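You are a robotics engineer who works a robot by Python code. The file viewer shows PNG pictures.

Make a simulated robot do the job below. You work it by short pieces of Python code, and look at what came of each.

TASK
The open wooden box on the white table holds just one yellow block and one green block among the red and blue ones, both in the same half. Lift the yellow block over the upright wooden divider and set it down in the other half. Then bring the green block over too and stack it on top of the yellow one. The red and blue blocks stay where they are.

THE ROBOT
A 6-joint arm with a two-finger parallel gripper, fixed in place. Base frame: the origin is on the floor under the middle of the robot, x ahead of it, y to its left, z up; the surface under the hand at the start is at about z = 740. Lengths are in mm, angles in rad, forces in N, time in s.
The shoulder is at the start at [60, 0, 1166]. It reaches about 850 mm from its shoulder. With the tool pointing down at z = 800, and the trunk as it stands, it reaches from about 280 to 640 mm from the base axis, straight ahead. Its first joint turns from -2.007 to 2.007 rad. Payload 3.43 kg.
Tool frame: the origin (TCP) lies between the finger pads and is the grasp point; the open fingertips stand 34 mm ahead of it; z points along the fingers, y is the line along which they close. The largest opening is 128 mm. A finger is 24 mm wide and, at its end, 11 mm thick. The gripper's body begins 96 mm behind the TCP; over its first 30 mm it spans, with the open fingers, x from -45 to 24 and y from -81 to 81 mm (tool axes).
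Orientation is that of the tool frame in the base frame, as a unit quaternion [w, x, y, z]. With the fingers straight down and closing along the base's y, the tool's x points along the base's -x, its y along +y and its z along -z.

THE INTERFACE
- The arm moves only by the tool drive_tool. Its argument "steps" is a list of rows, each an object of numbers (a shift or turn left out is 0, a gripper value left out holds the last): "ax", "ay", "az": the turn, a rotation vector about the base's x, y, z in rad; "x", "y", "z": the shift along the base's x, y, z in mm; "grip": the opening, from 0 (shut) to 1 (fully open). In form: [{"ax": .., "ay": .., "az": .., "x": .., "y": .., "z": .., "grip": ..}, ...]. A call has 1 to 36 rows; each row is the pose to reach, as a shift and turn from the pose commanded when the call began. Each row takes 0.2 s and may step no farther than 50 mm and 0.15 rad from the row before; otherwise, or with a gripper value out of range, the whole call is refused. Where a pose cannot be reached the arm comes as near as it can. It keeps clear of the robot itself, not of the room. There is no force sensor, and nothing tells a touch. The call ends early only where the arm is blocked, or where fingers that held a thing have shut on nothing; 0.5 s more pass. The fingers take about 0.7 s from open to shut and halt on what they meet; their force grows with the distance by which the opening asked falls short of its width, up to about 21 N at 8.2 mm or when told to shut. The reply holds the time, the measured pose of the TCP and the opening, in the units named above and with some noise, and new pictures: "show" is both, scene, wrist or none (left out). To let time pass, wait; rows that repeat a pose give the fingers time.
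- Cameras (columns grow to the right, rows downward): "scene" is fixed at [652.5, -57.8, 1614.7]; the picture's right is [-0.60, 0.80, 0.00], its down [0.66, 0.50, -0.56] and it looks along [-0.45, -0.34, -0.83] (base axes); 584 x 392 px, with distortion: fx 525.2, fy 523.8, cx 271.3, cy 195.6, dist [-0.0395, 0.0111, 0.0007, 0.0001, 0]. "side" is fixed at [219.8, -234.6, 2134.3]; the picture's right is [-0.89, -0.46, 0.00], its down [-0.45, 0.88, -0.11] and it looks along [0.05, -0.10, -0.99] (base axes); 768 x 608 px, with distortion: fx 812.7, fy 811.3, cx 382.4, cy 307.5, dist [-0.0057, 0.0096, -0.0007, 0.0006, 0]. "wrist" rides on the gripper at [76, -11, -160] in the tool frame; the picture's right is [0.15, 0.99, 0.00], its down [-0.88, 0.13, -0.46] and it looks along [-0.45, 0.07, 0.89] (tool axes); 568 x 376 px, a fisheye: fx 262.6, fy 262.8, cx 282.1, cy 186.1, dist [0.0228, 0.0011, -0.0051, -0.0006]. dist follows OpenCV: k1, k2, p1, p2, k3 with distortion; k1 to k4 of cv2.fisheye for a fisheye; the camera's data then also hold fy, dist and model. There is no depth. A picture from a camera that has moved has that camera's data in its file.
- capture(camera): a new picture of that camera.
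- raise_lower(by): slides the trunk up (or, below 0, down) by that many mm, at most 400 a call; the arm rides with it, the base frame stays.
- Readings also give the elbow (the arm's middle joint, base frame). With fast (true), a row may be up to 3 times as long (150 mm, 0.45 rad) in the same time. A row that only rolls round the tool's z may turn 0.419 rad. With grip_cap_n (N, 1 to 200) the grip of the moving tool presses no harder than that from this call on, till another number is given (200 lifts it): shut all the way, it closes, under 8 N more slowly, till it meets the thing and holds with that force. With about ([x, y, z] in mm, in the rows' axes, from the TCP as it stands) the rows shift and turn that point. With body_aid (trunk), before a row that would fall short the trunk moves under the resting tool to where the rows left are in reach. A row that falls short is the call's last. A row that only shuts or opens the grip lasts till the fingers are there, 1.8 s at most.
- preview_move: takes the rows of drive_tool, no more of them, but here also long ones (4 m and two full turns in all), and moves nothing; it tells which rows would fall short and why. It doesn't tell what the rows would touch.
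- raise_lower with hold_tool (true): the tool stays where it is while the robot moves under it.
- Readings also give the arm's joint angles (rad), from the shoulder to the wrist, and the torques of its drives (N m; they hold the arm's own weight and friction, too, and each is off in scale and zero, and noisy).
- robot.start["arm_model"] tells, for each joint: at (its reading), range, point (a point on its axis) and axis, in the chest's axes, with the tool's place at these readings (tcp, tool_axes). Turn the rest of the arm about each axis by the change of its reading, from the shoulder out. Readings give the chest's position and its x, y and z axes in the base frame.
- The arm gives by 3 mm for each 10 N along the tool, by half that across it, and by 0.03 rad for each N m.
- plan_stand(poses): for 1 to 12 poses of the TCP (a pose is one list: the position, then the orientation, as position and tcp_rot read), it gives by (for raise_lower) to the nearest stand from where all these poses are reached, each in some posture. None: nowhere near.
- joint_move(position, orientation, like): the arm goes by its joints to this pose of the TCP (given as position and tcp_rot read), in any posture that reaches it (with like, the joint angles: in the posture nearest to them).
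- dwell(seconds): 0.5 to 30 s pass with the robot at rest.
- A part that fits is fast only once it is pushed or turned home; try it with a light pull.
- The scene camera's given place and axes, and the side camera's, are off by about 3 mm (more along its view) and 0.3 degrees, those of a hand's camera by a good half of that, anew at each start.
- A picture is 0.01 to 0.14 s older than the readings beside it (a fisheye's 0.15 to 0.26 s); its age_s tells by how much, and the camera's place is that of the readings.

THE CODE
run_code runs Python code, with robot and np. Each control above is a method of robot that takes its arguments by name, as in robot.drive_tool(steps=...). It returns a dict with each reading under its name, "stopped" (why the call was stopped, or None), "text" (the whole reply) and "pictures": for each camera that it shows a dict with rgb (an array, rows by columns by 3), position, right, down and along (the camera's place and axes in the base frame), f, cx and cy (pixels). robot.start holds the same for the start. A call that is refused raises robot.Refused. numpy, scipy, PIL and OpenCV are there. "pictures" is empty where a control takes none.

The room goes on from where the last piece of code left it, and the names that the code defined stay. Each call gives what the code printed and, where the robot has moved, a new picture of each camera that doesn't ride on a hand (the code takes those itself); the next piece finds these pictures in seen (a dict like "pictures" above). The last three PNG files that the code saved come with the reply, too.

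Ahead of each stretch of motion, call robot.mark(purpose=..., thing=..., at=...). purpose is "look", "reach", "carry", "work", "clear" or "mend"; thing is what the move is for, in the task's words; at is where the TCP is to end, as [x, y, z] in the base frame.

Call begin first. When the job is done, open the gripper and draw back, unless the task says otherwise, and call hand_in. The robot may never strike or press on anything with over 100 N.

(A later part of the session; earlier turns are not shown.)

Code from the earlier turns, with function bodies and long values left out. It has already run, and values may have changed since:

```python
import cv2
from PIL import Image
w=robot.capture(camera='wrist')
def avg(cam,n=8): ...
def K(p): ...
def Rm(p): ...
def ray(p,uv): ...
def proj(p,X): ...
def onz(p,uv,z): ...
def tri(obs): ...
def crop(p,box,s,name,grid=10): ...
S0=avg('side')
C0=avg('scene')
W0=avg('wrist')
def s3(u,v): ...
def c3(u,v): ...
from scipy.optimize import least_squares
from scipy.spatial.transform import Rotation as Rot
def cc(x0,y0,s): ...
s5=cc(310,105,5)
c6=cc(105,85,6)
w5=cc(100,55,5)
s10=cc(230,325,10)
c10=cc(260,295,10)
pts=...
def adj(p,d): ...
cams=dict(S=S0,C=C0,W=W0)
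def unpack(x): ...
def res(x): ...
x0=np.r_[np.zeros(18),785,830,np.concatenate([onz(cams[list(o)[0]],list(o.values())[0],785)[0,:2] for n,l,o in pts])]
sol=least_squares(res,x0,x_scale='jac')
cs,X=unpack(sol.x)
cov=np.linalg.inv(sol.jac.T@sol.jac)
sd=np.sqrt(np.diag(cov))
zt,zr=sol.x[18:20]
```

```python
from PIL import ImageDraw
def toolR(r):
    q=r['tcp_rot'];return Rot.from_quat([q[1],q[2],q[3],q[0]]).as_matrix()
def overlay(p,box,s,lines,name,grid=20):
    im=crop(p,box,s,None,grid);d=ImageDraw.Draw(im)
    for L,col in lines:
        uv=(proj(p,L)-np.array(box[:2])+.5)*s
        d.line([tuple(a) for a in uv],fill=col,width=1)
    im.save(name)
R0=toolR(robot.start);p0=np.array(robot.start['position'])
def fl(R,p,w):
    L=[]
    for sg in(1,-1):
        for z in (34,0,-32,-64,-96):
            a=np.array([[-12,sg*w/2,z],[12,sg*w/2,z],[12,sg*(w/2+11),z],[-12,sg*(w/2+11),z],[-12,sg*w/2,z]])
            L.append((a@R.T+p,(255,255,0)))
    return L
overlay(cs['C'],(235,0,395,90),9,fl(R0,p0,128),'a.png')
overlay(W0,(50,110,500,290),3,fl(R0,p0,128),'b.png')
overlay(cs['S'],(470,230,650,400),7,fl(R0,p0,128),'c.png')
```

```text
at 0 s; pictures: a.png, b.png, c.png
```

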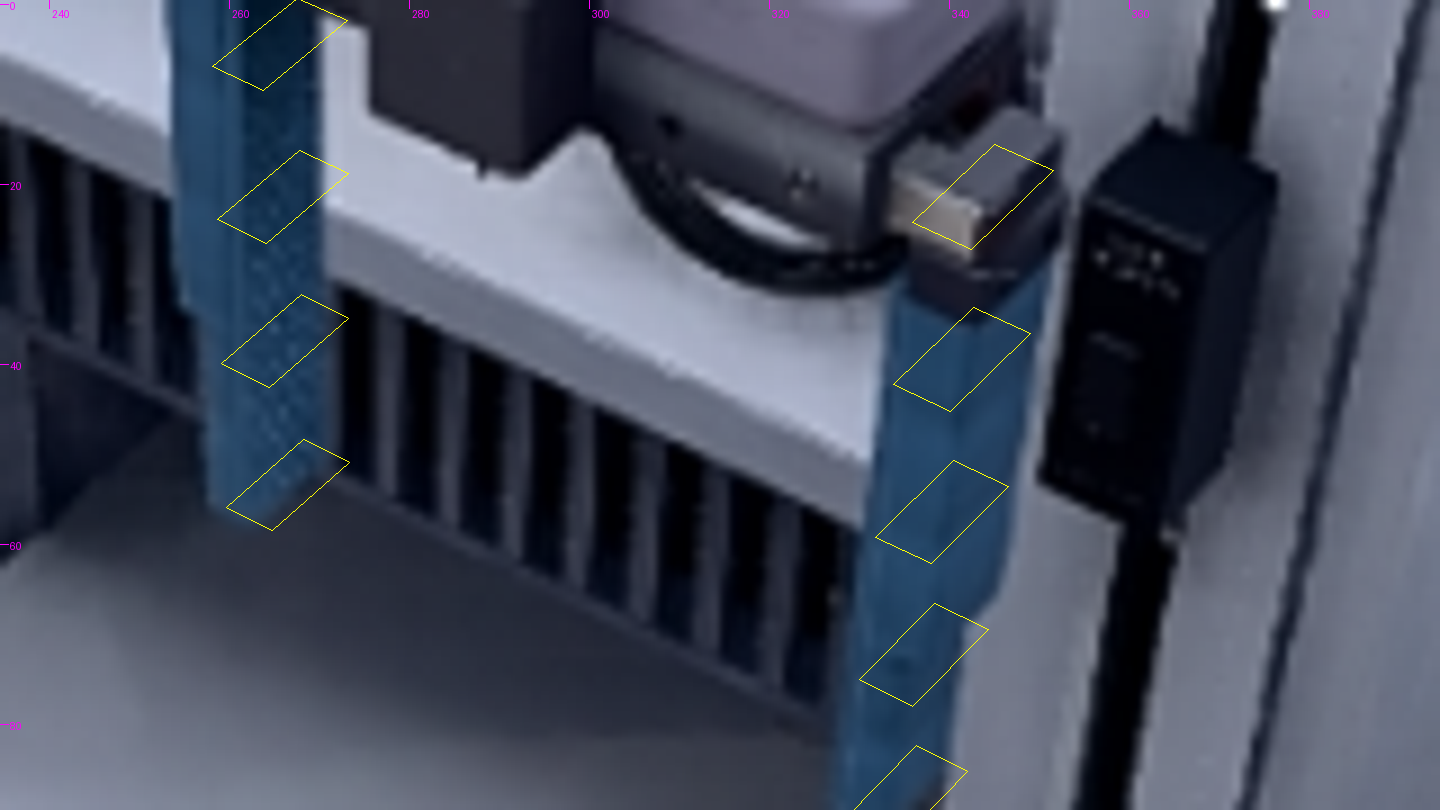

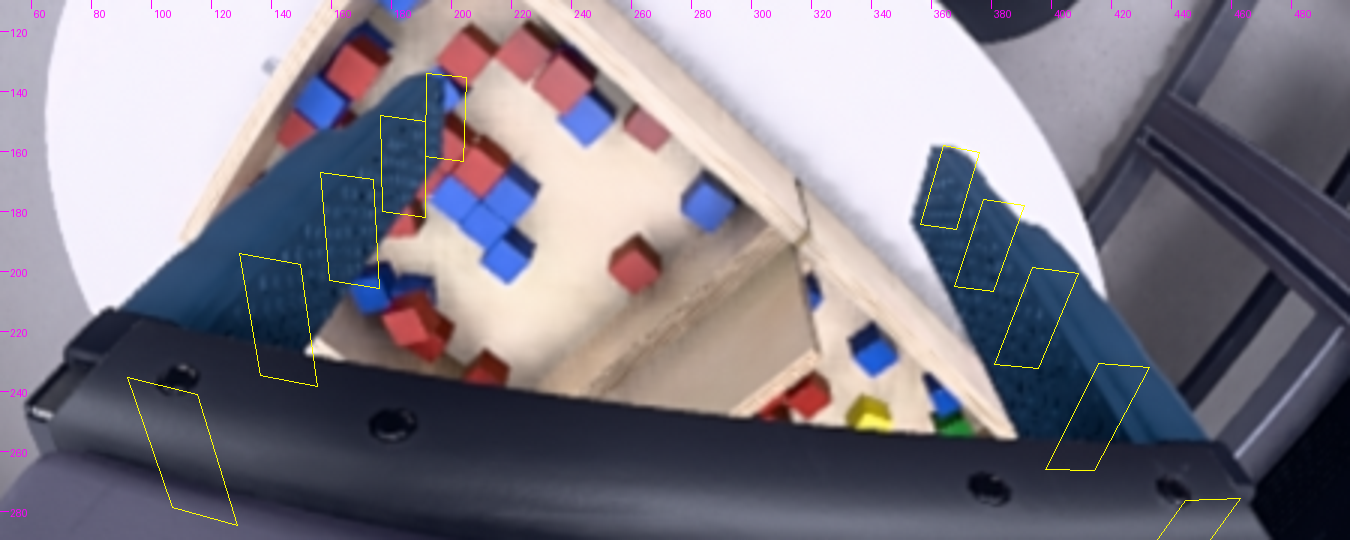

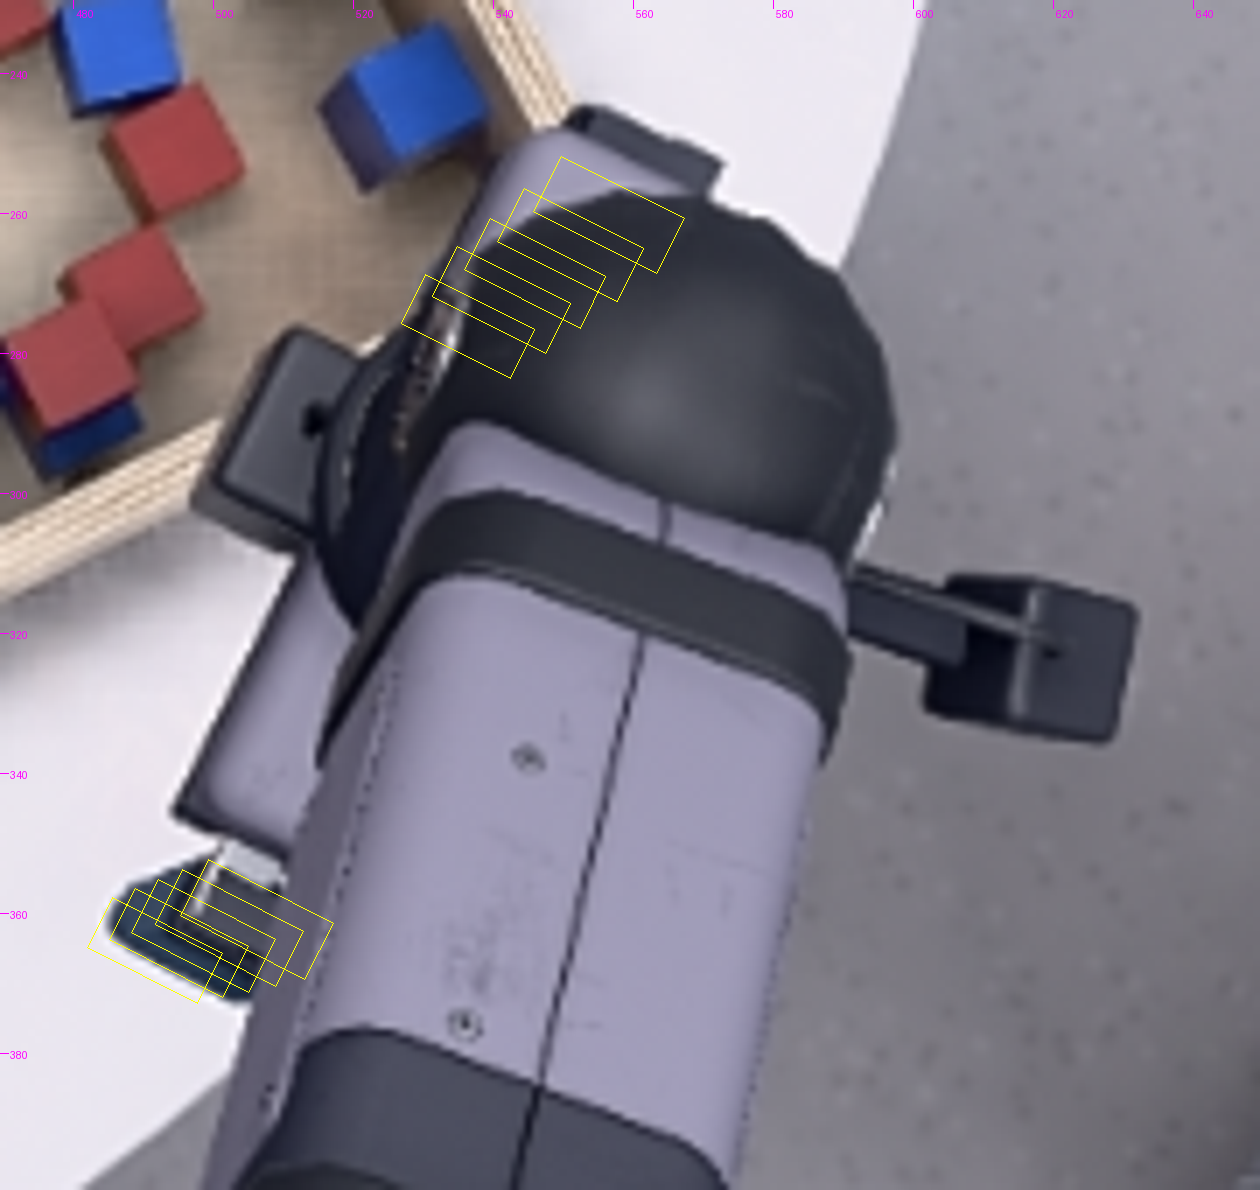

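```python
from scipy.interpolate import PchipInterpolator, CubicSpline
print([robot.capture(camera='wrist')['pictures']['wrist']['position'] for i in range(3)], w.keys())
Rdown=np.diag([-1.,1,-1])
def RZ(deg): return Rot.from_euler('z',deg,degrees=True).as_matrix()
cmd=dict(p=np.array([103.6,-416.4,1050.]),R=Rdown.copy(),g=1.0)
def bez(ctrl,n=400):
    from scipy.interpolate import BSpline
    c=np.array(ctrl,float);k=min(3,len(c)-1)
    t=np.r_[np.zeros(k),np.linspace(0,1,len(c)-k+1),np.ones(k)]
    return BSpline(t,c,k)(np.linspace(0,1,n))
def sm(x): x=np.clip(x,0,1);return x*x*(3-2*x)
def plan(ctrl,R1=None,g1=None,n=12,rot=(0,1),gr=(0,1)):
    c=bez([cmd['p']]+list(ctrl));s=np.r_[0,np.cumsum(np.linalg.norm(np.diff(c,axis=0),axis=1))]
    R1=cmd['R'] if R1 is None else R1
    rv=Rot.from_matrix(R1@cmd['R'].T).as_rotvec();rows=[]
    for i in range(1,n+1):
        t=i/n;p=np.array([np.interp(sm(t)*s[-1],s,c[:,j]) for j in range(3)])-cmd['p']
        a=rv*sm((t-rot[0])/(rot[1]-rot[0]))
        row=dict(zip(('x','y','z','ax','ay','az'),map(float,np.r_[p,a])))
        if g1 is not None: row['grip']=float(cmd['g']+(g1-cmd['g'])*np.clip((t-gr[0])/(gr[1]-gr[0]),0,1))
        rows.append(row)
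    return rows
k1=X[12];uh=np.array([np.cos(np.radians(54.35)),np.sin(np.radians(54.35)),0]);vh=np.array([uh[1],-uh[0],0])
def uv_(p): return np.array([(p-k1)@uh,(p-k1)@vh])
def show(rows):
    last=np.zeros(6)
    for r in rows:
        a=np.array([r.get(k,0) for k in('x','y','z','ax','ay','az')]);p=cmd['p']+a[:3]
        print(p.round(0),'uv',uv_(p).round(0),'step',np.linalg.norm((a-last)[:3]).round(1),np.linalg.norm((a-last)[3:]).round(3),r.get('grip'));last=a
log=[]
def go(rows,**kw):
    r=robot.drive_tool(steps=rows,**kw);l=rows[-1]
    cmd['p']=cmd['p']+np.array([l.get(k,0) for k in'xyz']);cmd['R']=Rot.from_rotvec([l.get(k,0) for k in('ax','ay','az')]).as_matrix()@cmd['R']
    for q in rows:
        if 'grip' in q: cmd['g']=q['grip']
    print(r['text']);print('stopped',r['stopped'],'cmd',cmd['p'],'err',np.array(r['position'])-cmd['p'],Rot.from_matrix(toolR(r)@cmd['R'].T).as_rotvec());log.append(r)
    return r
rows=plan([[230,-340,1045],[395.5,-239,1000],[395.5,-239,850]],RZ(73.2)@Rdown,50/128,n=16,rot=(0,.92),gr=(.2,.8))
show(rows);print(robot.preview_move(steps=rows)['text'])
```

```text
[array([  28.7, -428.7, 1209.2]), array([  28.7, -428.7, 1209.2]), array([  28.7, -428.7, 1209.2])] dict_keys(['stopped', 'text', 'taken', 'pictures'])
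[ 108. -414. 1050.] uv [145. -57.] step 4.9 0.017 1.0
[ 120. -407. 1049.] uv [158. -51.] step 13.9 0.047 1.0
[ 138. -396. 1048.] uv [178. -43.] step 21.6 0.073 1.0
[ 162. -381. 1045.] uv [204. -32.] step 28.0 0.094 0.94921875
[ 190. -364. 1040.] uv [234. -19.] step 33.1 0.11 0.8857421875
[ 221. -345. 1033.] uv [267.  -5.] step 36.9 0.122 0.822265625
[ 253. -326. 1023.] uv [302.  10.] step 39.5 0.128 0.7587890625
[ 286. -306. 1010.] uv [337.  25.] step 40.7 0.13 0.6953125
[ 318. -287.  992.] uv [371.  40.] step 40.7 0.127 0.6318359375000001
[ 345. -270.  970.] uv [401.  52.] step 39.4 0.119 0.568359375
[ 368. -256.  944.] uv [425.  63.] step 36.8 0.106 0.5048828125
[ 383. -247.  916.] uv [442.  70.] step 33.0 0.089 0.44140625
[ 391. -242.  890.] uv [451.  73.] step 27.9 0.066 0.390625
[ 395. -240.  869.] uv [454.  75.] step 21.5 0.039 0.390625
[ 395. -239.  855.] uv [455.  75.] step 13.9 0.009 0.390625
[ 396. -239.  850.] uv [455.  75.] step 4.9 0.0 0.390625
every row is in reach
at 0 s; pictures: scene, side
```

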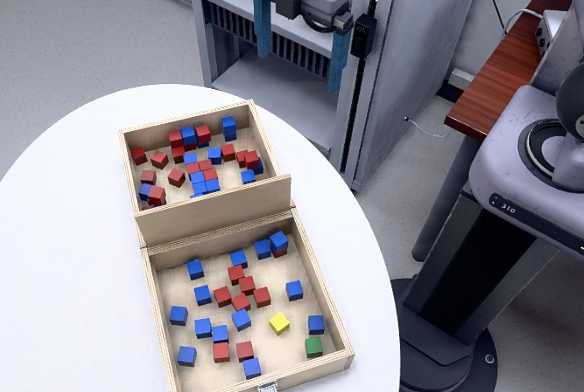

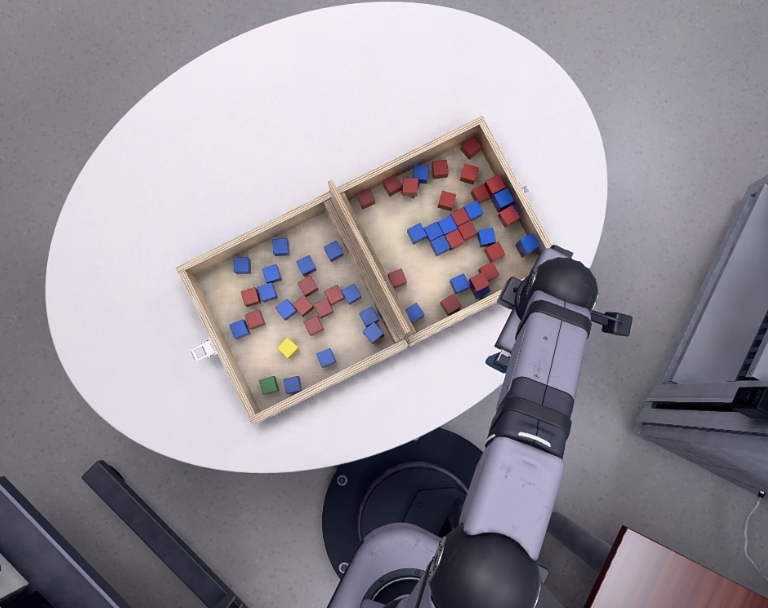

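```python
robot.mark(purpose='reach',thing='yellow block',at=[395.5,-240,783])
r1=go(rows)
W1=avg('wrist');S1=avg('side');C1=avg('scene')
print(W1['position'],(W1['position']-r1['position'])@toolR(r1))
def cube(c,ang,a=25):
    R=RZ(ang);h=a/2
    top=np.array([[h,h,0],[-h,h,0],[-h,-h,0],[h,-h,0],[h,h,0]])@R.T+c
    bot=top-[0,0,a]
    return [top,bot]+[np.array([top[i],bot[i]]) for i in range(4)]
L=[(l,(255,0,255)) for c,a in(([395.4,-240.9,zt],73.2),([395,-170.5,zt],43.7),([360,-189.3,zt],38.7)) for l in cube(np.array(c),a)[:1]]
overlay(W1,(200,80,360,240),7,L+fl(toolR(r1),np.array(r1['position']),r1['width'])[::5],'a.png')
crop(W1,(60,0,510,290),3,'b.png',20)
```

```text
t: 3.6
position: [395.1, -238.8, 848.8]
tcp_rot: [-0.001, -0.597, 0.802, 0.001]
width: 50.6
joint angles: [0.618, 0.794, 0.0, 1.847, -0.007, 0.504, -1.89]
joint torques: [-0.17, -13.55, -0.27, -3.61, 0.08, -0.16, 0.09]
elbow: [252.0, -138.3, 1346.0]
joints allow a turn about the tool's z of: [4.887, -1.047]
trunk travel left (down, up): [-846.0, 144.0]
chest position: [-0.9, 0.1, 1166.2]
chest axes: [[1.0, 0.0, 0.0], [0.0, 1.0, -0.0001], [0.0, 0.0001, 1.0]]
stopped None cmd [ 395.5 -239.   850. ] err [-0.4  0.2 -1.2] [0.    0.003 0.002]
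[ 386.1 -316.1 1009.8] [  76.698  -13.106 -161.006]
at 4 s; pictures: scene, side, a.png, b.png
```

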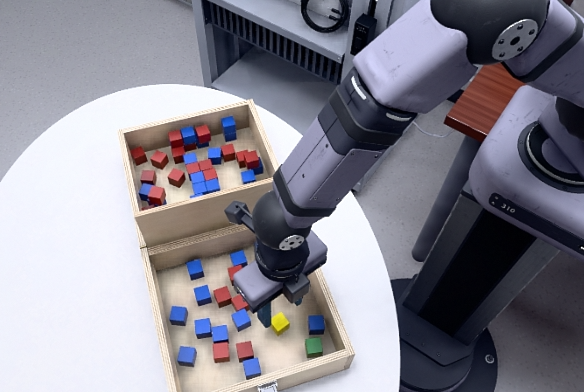

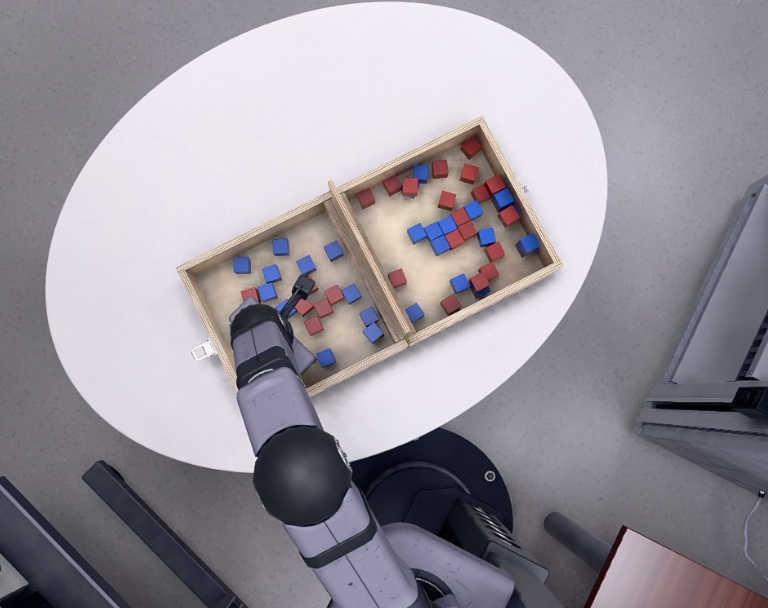

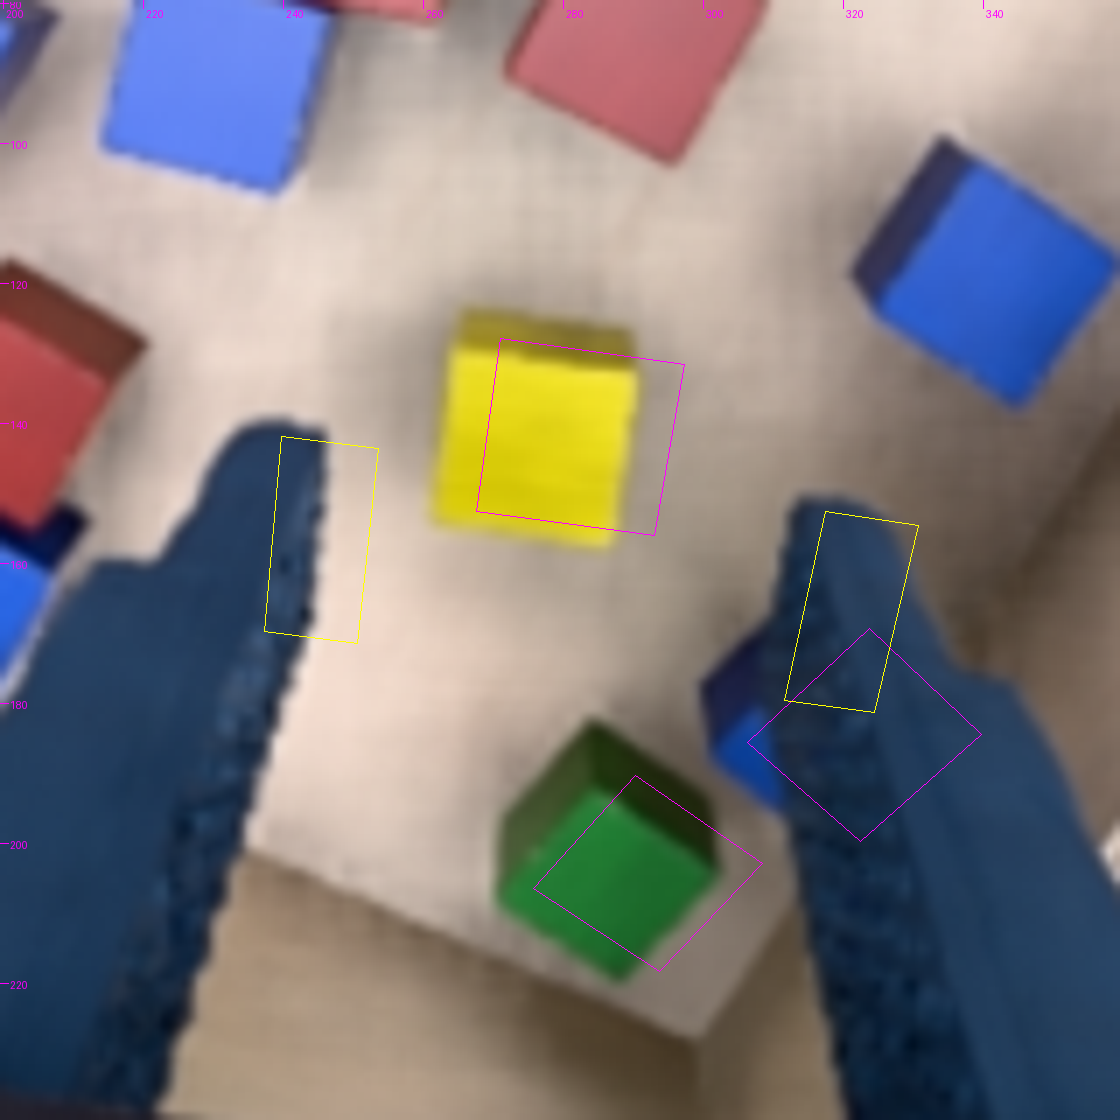

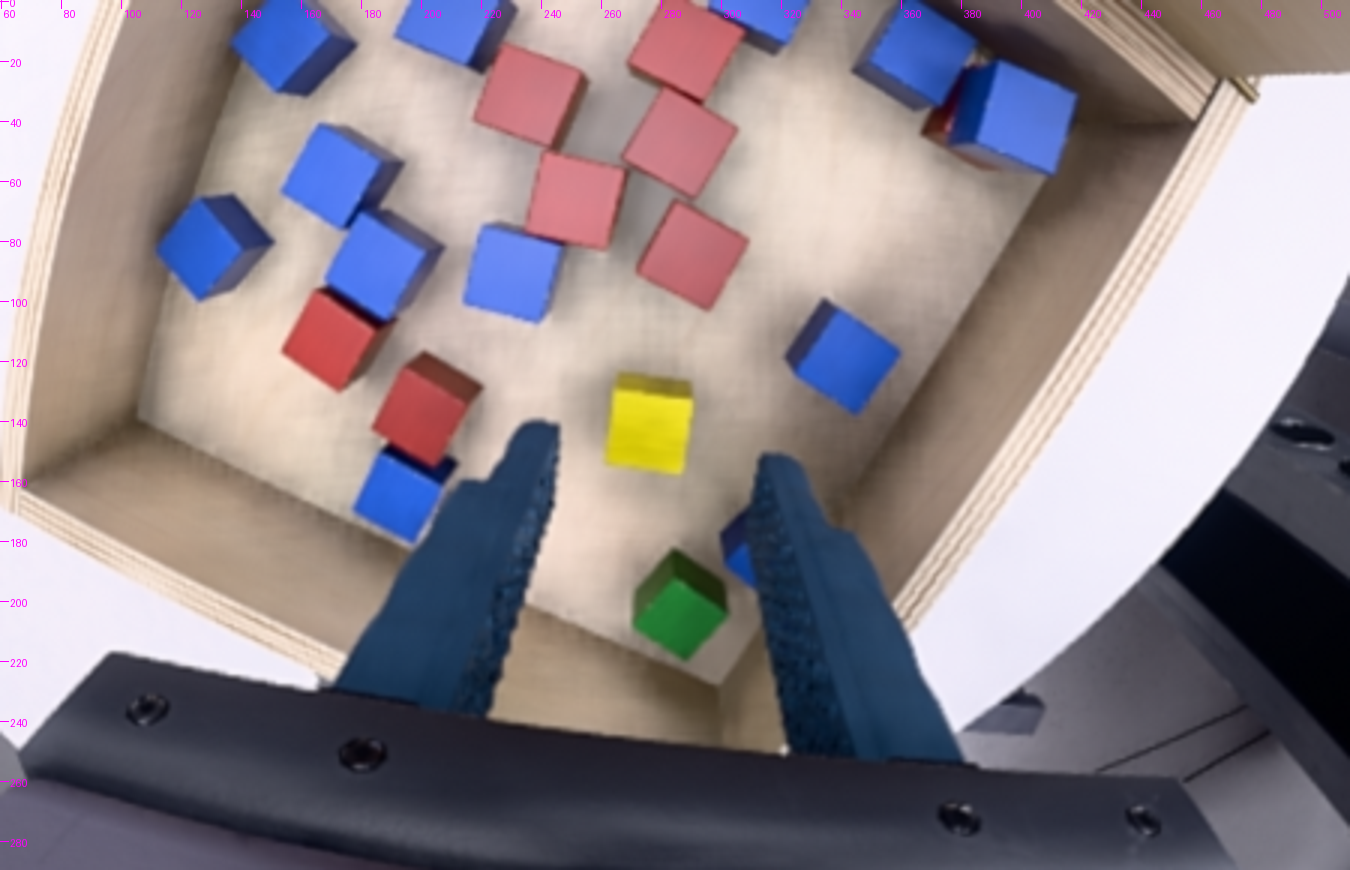

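```python
w7=cc(200,80,7);w3=cc(60,0,3)
P2=[(n,l,dict(o)) for n,l,o in pts if n not in 'YG']
D={n:o for n,l,o in P2}
D['bg']['V']=w7(998,286);D['bk']['V']=w3(199,249)
P2+=[('m1',1,dict(V=w3(331,177),S=s3(333,519),C=c3(358,860))),('m2',1,dict(V=w3(693,255),S=s3(460,675),C=c3(566,751))),
('m3',1,dict(V=w3(575.5,201),S=s3(428,616),C=c3(491,772))),('m4',1,dict(V=w3(512.5,272.5),S=s3(378,627),C=c3(493,828))),('m5',1,dict(V=w3(418,419),S=s3(284,656),C=c3(505,940)))]
cams=dict(S=S0,C=C0,W=W0,V=W1)
rd=dict(W=robot.start,V=r1)
cubeobs=dict(Y=[('V',w7(*c)) for c in[(451,346),(639,372),(612,548),(431,522),(461,306),(633,329)]]+[('S',s10(*c)) for c in [(577,122),(683,226),(578,335),(471,229)]]+[('C',c10(*c)) for c in [(207,164),(300,274),(181,365),(88,257)]],
 G=[('V',w7(*c)) for c in[(597,789),(722,873),(621,984),(496,900),(592,717)]]+[('S',s10(*c)) for c in [(289,551),(433,509),(472,655),(330,699)]]+[('C',c10(*c)) for c in [(450,440),(603,418),(629,567),(472,591)]])
bottom={('Y',4),('Y',5),('G',4)}
fing=[('V',1,-1,w7(328,429)),('V',1,1,w7(796,496)),('W',1,-1,w5(486,397)),('W',1,1,w5(1303,520)),('W',-1,-1,w5(487,545)),('W',-1,1,w5(1268,645))]
def adjw(p,r,d):
    R=toolR(r);return adj(p,np.r_[R@d[:3],R@d[3:6]])
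def unpack2(x):
    cs=dict(S=adj(S0,x[0:6]),C=adj(C0,x[6:12]),W=adj(adjw(W0,rd['W'],x[12:18]),x[28:34]),V=adj(adjw(W1,r1,x[12:18]),x[34:40]))
    zt,zr=x[18:20]
    X=[np.r_[x[40+2*i:42+2*i],{1:zt,2:zt+x[27],'r':zr}[l]] for i,(n,l,o) in enumerate(P2)]
    return cs,X
def res2(x,verb=False):
    cs,X=unpack2(x);r=[]
    for (n,l,o),P in zip(P2,X):
        for k,uv in o.items(): r+=list((proj(cs[k],P)[0]-uv)/.4)
    for n,j in(('Y',20),('G',23)):
        cb=cube(np.r_[x[j:j+2],x[18]],x[j+2],x[27])
        for i,(k,uv) in enumerate(cubeobs[n]):
            e=proj(cs[k],cb[1 if (n,i) in bottom else 0][:4])-uv;e=e[np.argmin(np.linalg.norm(e,axis=1))];r+=list(e/.4)
            if verb: print(n,k,e.round(1),end='; ')
    for k,sx,sy,uv in fing:
        q=rd[k];P=toolR(q)@np.array([12*sx,sy*(q['width']+x[26])/2,34])+q['position'];e=proj(cs[k],P)[0]-uv;r+=list(e/.7)
        if verb: print('f',k,e.round(1),end='; ')
    for i,k in enumerate('SC'): r+=list((Rm(cams[k])@x[6*i:6*i+3])/np.array([3,3,5]))+list(x[6*i+3:6*i+6]/.005)
    r+=list(x[12:15]/2.2)+list(x[15:18]/.003)
    for j in(28,34): r+=list(x[j:j+3]/.5)+list(x[j+3:j+6]/.0015)
    r+=[(x[27]-25)/.5]
    return np.array(r)
x0=np.r_[sol.x[:12],np.zeros(6),zt,zr,395.4,-240.9,73.2,395,-170.5,43.7,2,25,np.zeros(12),np.concatenate([onz(cams[list(o)[0]],list(o.values())[0],770)[0,:2] for n,l,o in P2])]
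sol2=least_squares(res2,x0,x_scale='jac');x=sol2.x;cs2,X2=unpack2(x);res2(x,True)
sd=np.sqrt(np.diag(np.linalg.inv(sol2.jac.T@sol2.jac)))
print('\n',sol2.cost,len(sol2.fun),len(x));print(x[:18].reshape(3,6));print(x[18:28],sd[18:28]);print(x[28:40])
XX={n:P for (n,l,o),P in zip(P2,X2)}
for n in XX: print(n,XX[n].round(1),end='; ')
print('\nfloor corner',onz(cs2['V'],w7(700,1038),x[18]-25))
```

```text
Y V [0.2 0.5]; Y V [-0.   0.3]; Y V [-0.  -0.2]; Y V [0.1 0.3]; Y V [0.2 0. ]; Y V [-0.1 -0.1]; Y S [-0.4 -0.1]; Y S [-0.2 -0.3]; Y S [-0.1 -0.3]; Y S [-0.2  0.1]; Y C [-0.1 -0.2]; Y C [-0.3  0.1]; Y C [-0.3 -0.3]; Y C [-0. -1.]; G V [-0.3 -0.3]; G V [0.3 0.4]; G V [ 0.1 -0. ]; G V [-0.4  0.2]; G V [ 0.1 -0.7]; G S [-0.1  0.2]; G S [-0.1  0.1]; G S [ 0.2 -0.1]; G S [-0.1 -0.1]; G C [ 0.3 -0.1]; G C [-0.1  0.2]; G C [0.  0.1]; G C [ 0.5 -0.3]; f V [-0.3  0.4]; f V [0.  0.2]; f W [0.7 0.5]; f W [ 0.4 -1. ]; f W [-0.2 -0.9]; f W [-0.2  0.4]; 
 56.45212413264215 247 98
[[-0.44  -2.641 -9.333  0.001  0.001 -0.002]
 [ 3.821  1.258  3.55  -0.    -0.005 -0.006]
 [-0.584  4.666  1.9    0.    -0.003 -0.001]]
[ 769.721  815.739  397.413 -237.944   73.872  396.803 -167.68    43.877    2.013   25.011] [1.56  1.79  0.425 0.585 0.458 0.449 0.692 0.516 0.793 0.148]
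[-0.532  0.153  0.121 -0.    -0.    -0.     0.076  0.564 -0.218  0.001  0.     0.   ]
b2 [ 117.6 -576.1  794.7]; r2 [ 168.4 -603.2  794.7]; b2b [ 189.7 -624.7  794.7]; r1 [ 161.7 -542.9  769.7]; b1 [ 190.2 -466.9  769.7]; r2b [ 162.  -479.5  794.7]; bc [ 248.8 -510.8  769.7]; bd [ 268.6 -526.8  769.7]; rc [ 232.  -530.8  769.7]; be [ 292.8 -510.7  769.7]; rd [ 287.3 -427.   769.7]; bf [ 235.1 -387.7  769.7]; k1 [  70.8 -559.1  815.7]; k2 [ 280.8 -711.7  815.7]; k3 [ 387.  -120.5  815.7]; bg [ 332.7 -252.8  769.7]; B [ 362.  -186.4  769.7]; rx [ 273.4 -586.1  769.7]; ry [ 260.1 -645.6  769.7]; bh [ 405.2 -420.5  769.7]; bi [ 344.  -368.5  769.7]; bj [ 281.  -324.3  794.7]; bk [ 532.4 -326.8  769.7]; bl [ 488.8 -384.5  769.7]; m1 [ 480.6 -336.5  769.7]; m2 [ 376.3 -291.2  769.7]; m3 [ 407.8 -312.7  769.7]; m4 [ 430.  -294.7  769.7]; m5 [ 469.8 -255.2  769.7]; 
floor corner [[ 386.473 -119.168  744.721]]
at 4 s; pictures: none, as the robot has not moved
```

```python
zt=x[18];k1=XX['k1'];dW=x[12:18].copy()
tgt=np.array([397.5,-238.0,zt+15.5])
robot.mark(purpose='reach',thing='yellow block',at=tgt.tolist())
rows=plan([[397.5,-238,830],[397.5,-238,810],tgt],RZ(73.7)@Rdown,None,n=6,rot=(0,.5))
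rows.append(dict(rows[-1],grip=0.0))
r2=go(rows)
W2=avg('wrist');V2=adjw(W2,r2,dW)
L=[(l,(255,0,255)) for c,a in((np.r_[x[20:22],zt],x[22]),(np.r_[x[23:25],zt],x[25])) for l in cube(np.array(c),a)]
overlay(V2,(200,100,360,260),7,L+fl(toolR(r2),np.array(r2['position']),r2['width']+2)[::5],'a.png')
crop(W2,(60,0,510,290),3,'b.png',20)
```

```text
t: 5.7
position: [398.8, -237.0, 785.8]
tcp_rot: [-0.002, -0.6, 0.8, 0.0]
width: 24.5
joint angles: [0.611, 0.977, 0.0, 1.773, -0.009, 0.394, -1.89]
joint torques: [-0.46, -14.14, 0.21, -3.59, 0.04, -0.05, 0.08]
elbow: [278.5, -152.3, 1301.6]
joints allow a turn about the tool's z of: [4.887, -1.047]
trunk travel left (down, up): [-846.0, 144.0]
chest position: [-0.9, 0.0, 1166.2]
chest axes: [[1.0, 0.0, 0.0], [0.0, 1.0, 0.0], [0.0, 0.0, 1.0]]
stopped None cmd [ 397.5   -238.     785.221] err [1.3   1.    0.579] [-0.002  0.003  0.001]
at 6 s; pictures: scene, side, a.png, b.png
```

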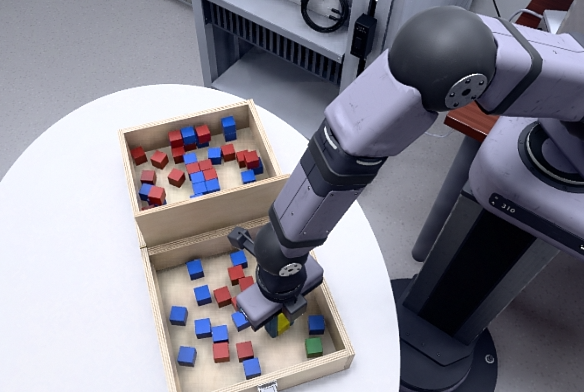

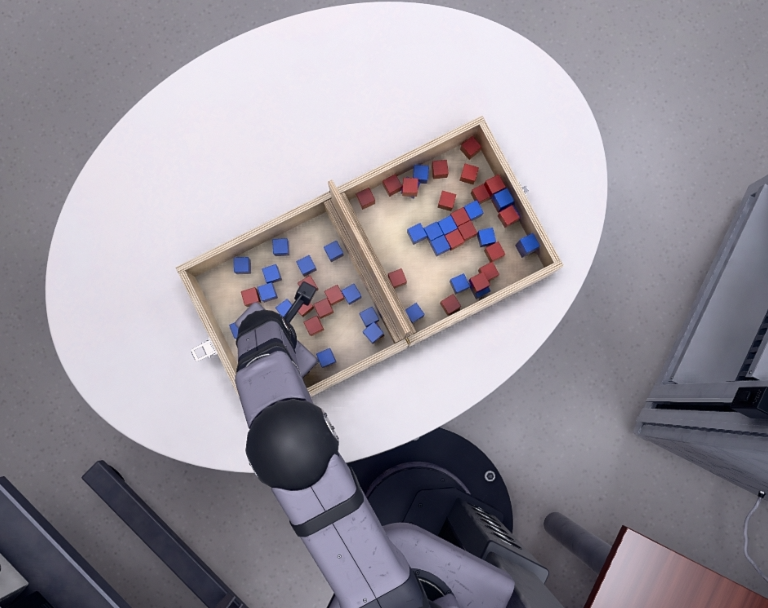

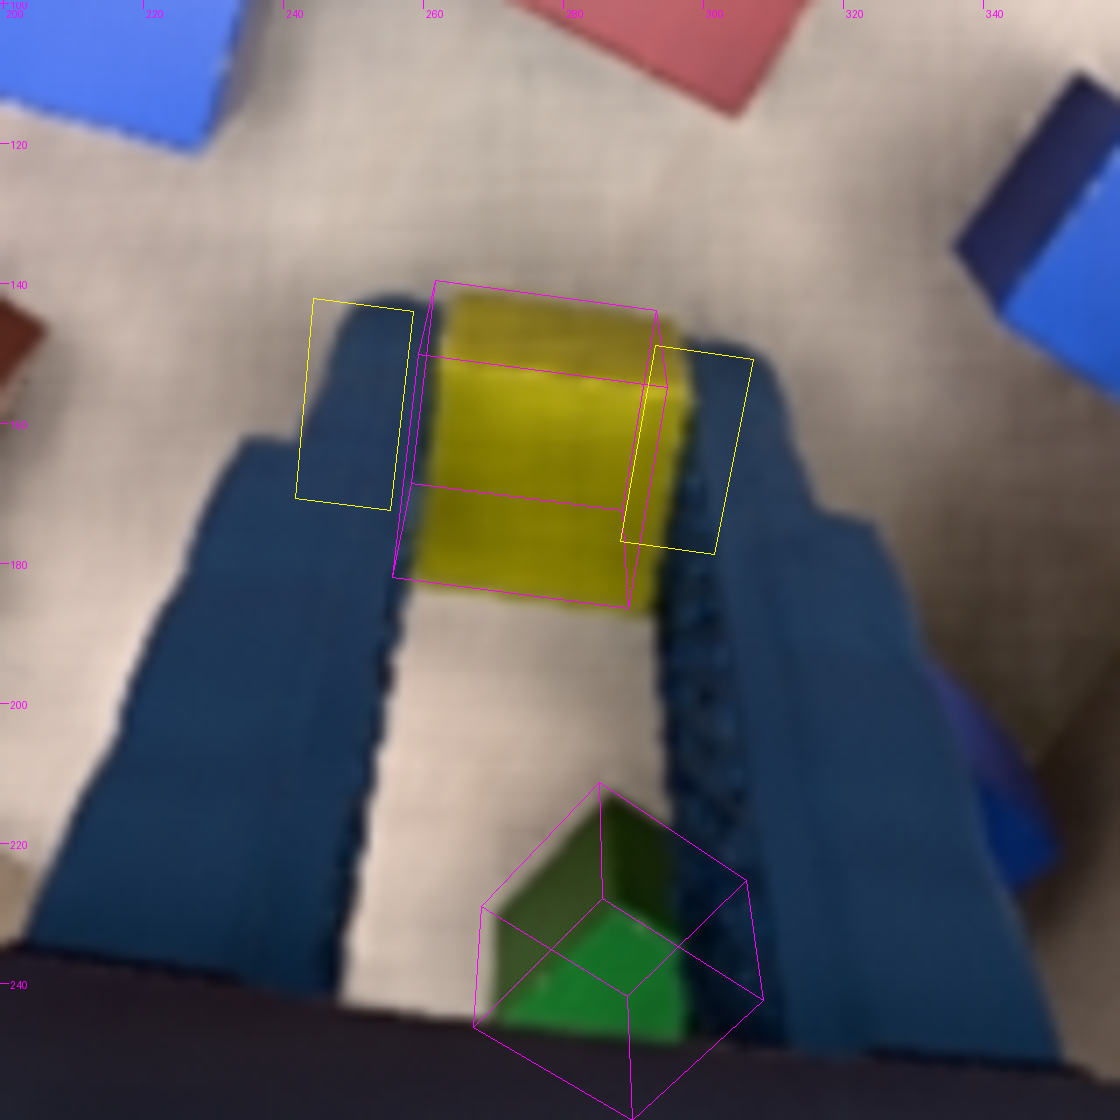

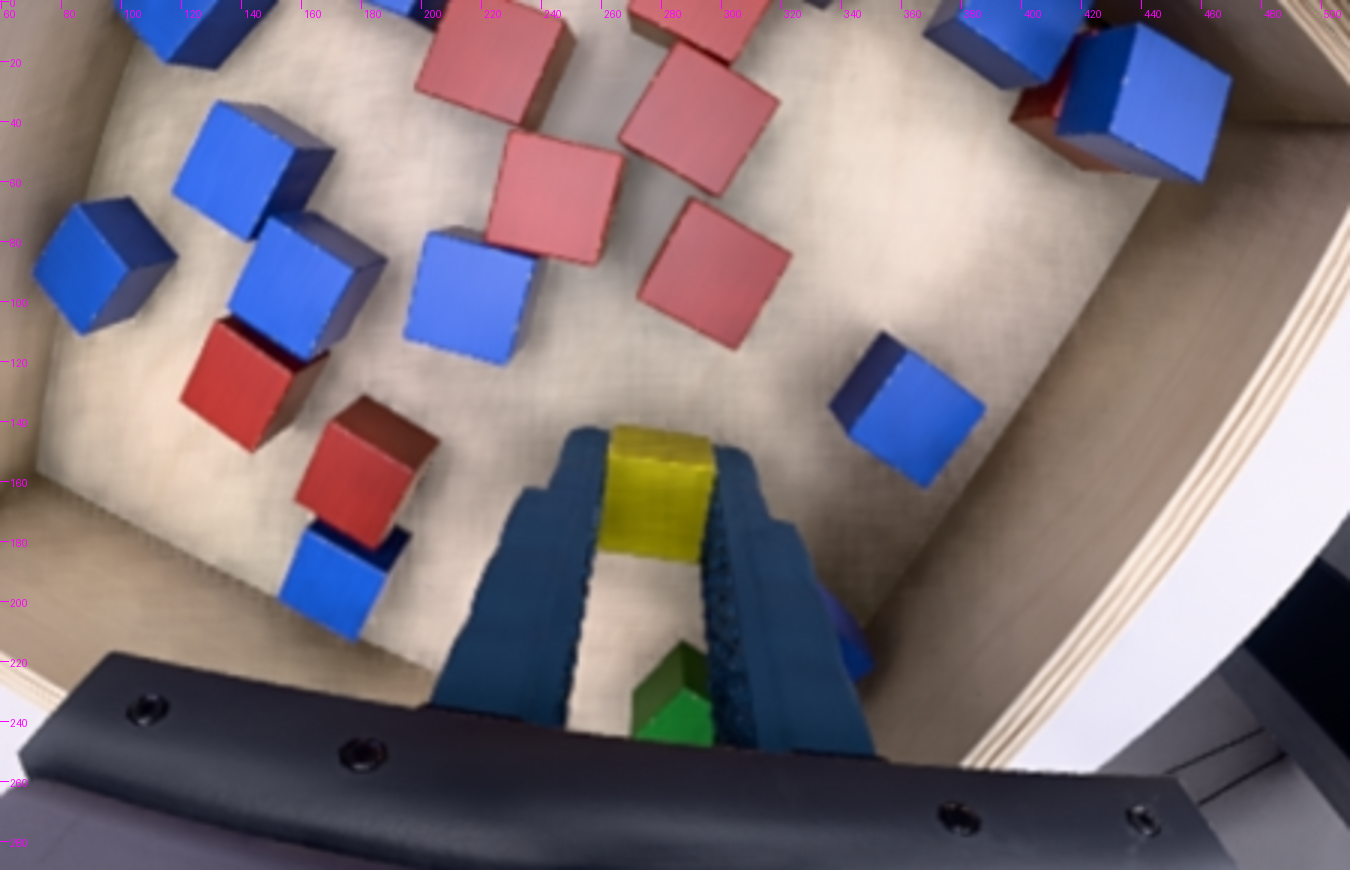

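```python
print((W2['position']-r2['position'])@toolR(r2),(W2['position']-cmd['p'])@cmd['R'])
cmd2=dict(cmd)
polys={'be':[(485,629),(552,590),(585,650),(519,690)],'bc':[(601,680),(671,648),(703,717),(634,752)],'rc':[(674,651),(741,619),(773,688),(705,722)],'rd':[(390,846),(457,816),(484,884),(418,912)],'bf':[(476,1024),(533,987),(573,1048),(514,1090)],'b1':[(700,873),(768,843),(797,906),(731,940)],'rw':[(651,986),(715,947),(754,1010),(691,1050)]}
PW={n:onz(cs2['S'],[s5(*c) for c in v],zt) for n,v in polys.items()}
edge=np.concatenate([np.linspace(Q[i],Q[(i+1)%4],15) for Q in PW.values() for i in range(4)])
E=np.array([uv_(e) for e in edge])
best=[]
for u in np.arange(160,215,1.):
    for v in np.arange(50,120,1.):
        d=np.maximum(np.abs(E-[u,v])-[12.5,35],0);best.append((np.linalg.norm(d,axis=1).min(),u,v))
best.sort(reverse=True);print(best[:5])
_,u,v=best[0];place=k1+u*uh+v*vh;place[2]=zt;print(place)
L=[(l,(255,0,255)) for l in cube(place,54.35)[:1]]+fl(RZ(54.35)@Rdown,place+[0,0,34],46)[::5]
overlay(cs2['S'],(370,200,510,340),7,L,'a.png')
print(tri([(cs2['S'],s5(99,378)),(cs2['C'],c6(177,781))])[0],tri([(cs2['S'],s5(490,1140)),(cs2['C'],c6(1113,543)),(cs2['W'],w5(1110,865))])[0])
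a=cmd['p'];hov=np.r_[place[:2],845]
rows=plan([np.r_[a[:2],880],np.r_[a[:2]+.05*(hov-a)[:2],1020],np.r_[hov[:2]-.05*(hov-a)[:2],1030],np.r_[hov[:2],920],hov],RZ(54.35)@Rdown,None,n=18,rot=(.2,.85))
show(rows);print(robot.preview_move(steps=rows)['text'])
```

```text
[  76.742   -9.669 -157.979] [  74.904  -11.068 -158.779]
[(np.float64(18.99381724319238), np.float64(189.0), np.float64(85.0)), (np.float64(18.862710313999916), np.float64(189.0), np.float64(84.0)), (np.float64(18.247660037835345), np.float64(188.0), np.float64(85.0)), (np.float64(18.247660037835345), np.float64(188.0), np.float64(84.0)), (np.float64(18.070099277249767), np.float64(189.0), np.float64(86.0))]
[ 250.071 -455.063  769.721]
[ 439.122 -491.817  918.093] [ 229.56  -339.212  918.93 ]
[ 397. -238.  790.] uv [451.  78.] step 5.0 0.0 None
[ 397. -238.  804.] uv [451.  78.] step 14.2 0.0 None
[ 397. -238.  827.] uv [451.  78.] step 22.2 0.0 None
[ 396. -240.  856.] uv [449.  78.] step 29.1 0.001 None
[ 394. -243.  890.] uv [446.  78.] step 34.8 0.012 None
[ 390. -250.  929.] uv [437.  79.] step 39.4 0.023 None
[ 380. -264.  967.] uv [419.  79.] step 42.7 0.032 None
[ 361. -292.  998.] uv [386.  80.] step 44.8 0.038 None
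[ 337. -327. 1014.] uv [343.  81.] step 46.1 0.042 None
[ 311. -366. 1017.] uv [297.  82.] step 46.2 0.043 None
[ 286. -402. 1008.] uv [253.  83.] step 45.0 0.042 None
[ 267. -431.  984.] uv [218.  84.] step 42.4 0.038 None
[ 256. -446.  949.] uv [200.  85.] step 39.2 0.031 None
[ 252. -452.  915.] uv [193.  85.] step 34.8 0.022 None
[ 251. -454.  886.] uv [190.  85.] step 29.1 0.011 None
[ 250. -455.  864.] uv [189.  85.] step 22.2 0.001 None
[ 250. -455.  850.] uv [189.  85.] step 14.2 0.0 None
[ 250. -455.  845.] uv [189.  85.] step 5.0 0.0 None
every row is in reach
at 6 s; pictures: scene, side, a.png
```

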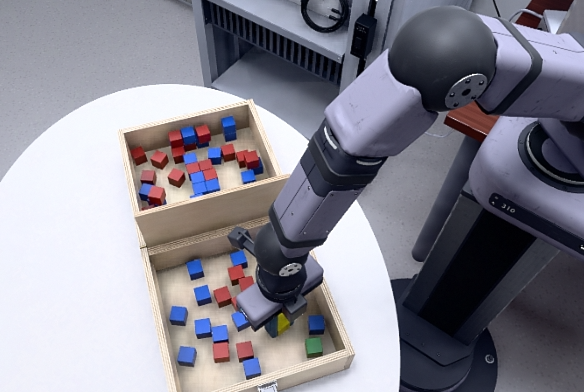

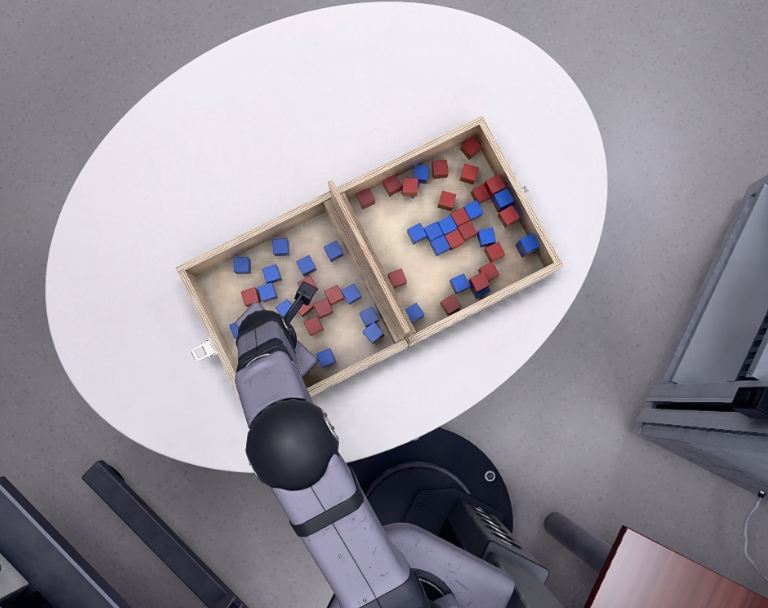

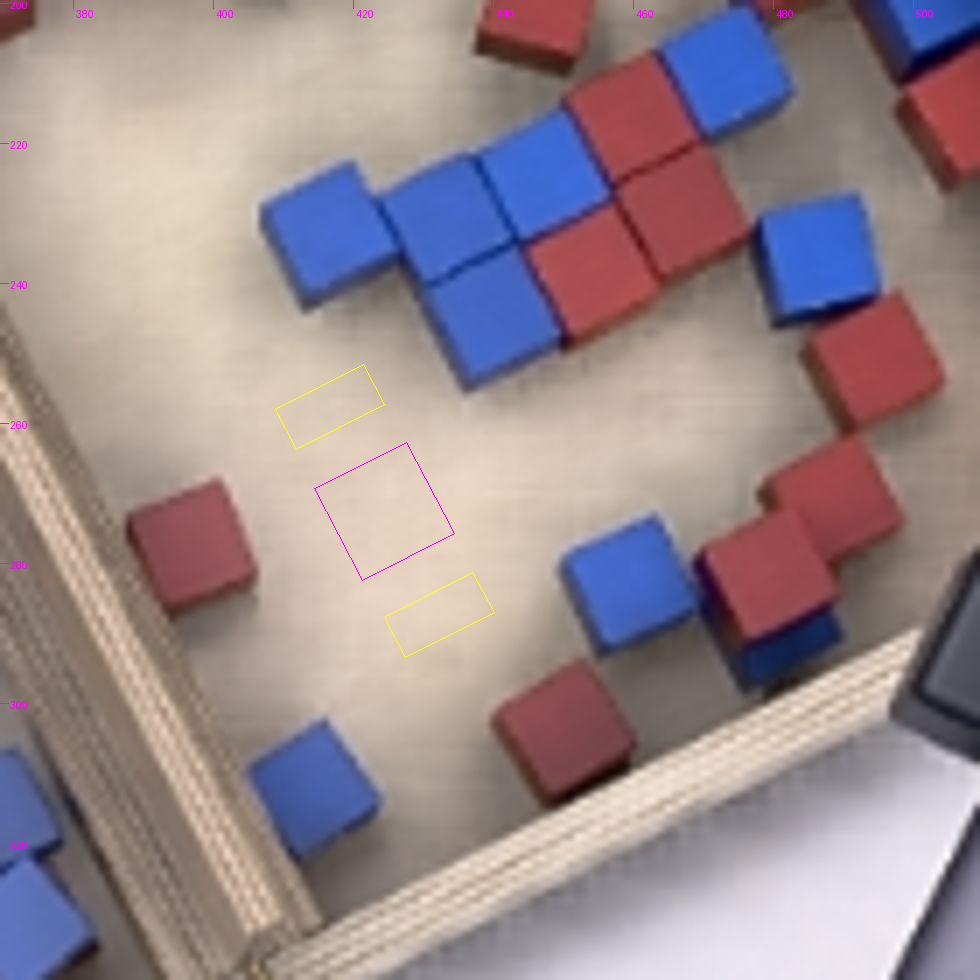

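```python
a=cmd['p'];tgt=np.r_[place[:2],a[2]]
rows=plan([np.r_[a[:2],880],np.r_[a[:2]+.05*(tgt-a)[:2],1020],np.r_[tgt[:2]-.03*(tgt-a)[:2],1035],np.r_[tgt[:2],910],np.r_[tgt[:2],840],tgt+[0,0,2]],RZ(54.35)@Rdown,None,n=21,rot=(.2,.75))
rows.append(dict(rows[-1],z=rows[-1]['z']-2))
for q in rows:
    p=a+[q['x'],q['y'],q['z']]
    assert not(225<uv_(p)[0]<320 and p[2]<985)
robot.mark(purpose='carry',thing='yellow block',at=tgt.tolist())
r3=go(rows);cmd3=dict(cmd)
W3=avg('wrist');V3=adjw(W3,r3,dW)
print((W3['position']-r3['position'])@toolR(r3),(W3['position']-cmd['p'])@cmd['R'])
L=[(l,(255,0,255)) for l in cube(place,54.35)]+[(np.r_[Q,Q[:1]],(0,255,0)) for Q in PW.values()]
overlay(V3,(200,100,360,260),7,L,'a.png')
overlay(V3,(60,0,510,290),3,L,'b.png')
```

```text
t: 10.4
position: [250.6, -456.3, 784.3]
tcp_rot: [-0.001, -0.456, 0.89, 0.001]
width: 24.5
joint angles: [1.175, 1.141, 0.0, 1.358, -0.002, 0.646, -2.121]
joint torques: [-0.3, -16.41, 0.06, -4.98, 0.04, -0.13, 0.09]
elbow: [171.3, -261.4, 1257.0]
joints allow a turn about the tool's z of: [5.061, -0.873]
trunk travel left (down, up): [-846.0, 144.0]
chest position: [-0.9, 0.0, 1166.2]
chest axes: [[1.0, 0.0, 0.0], [0.0, 1.0, 0.0], [0.0, 0.0, 1.0]]
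stopped None cmd [ 250.071 -455.063  785.221] err [ 0.529 -1.237 -0.921] [ 0.001  0.003 -0.002]
[  75.672  -10.686 -159.764] [  76.248  -12.145 -158.879]
at 10 s; pictures: scene, side, a.png, b.png
```

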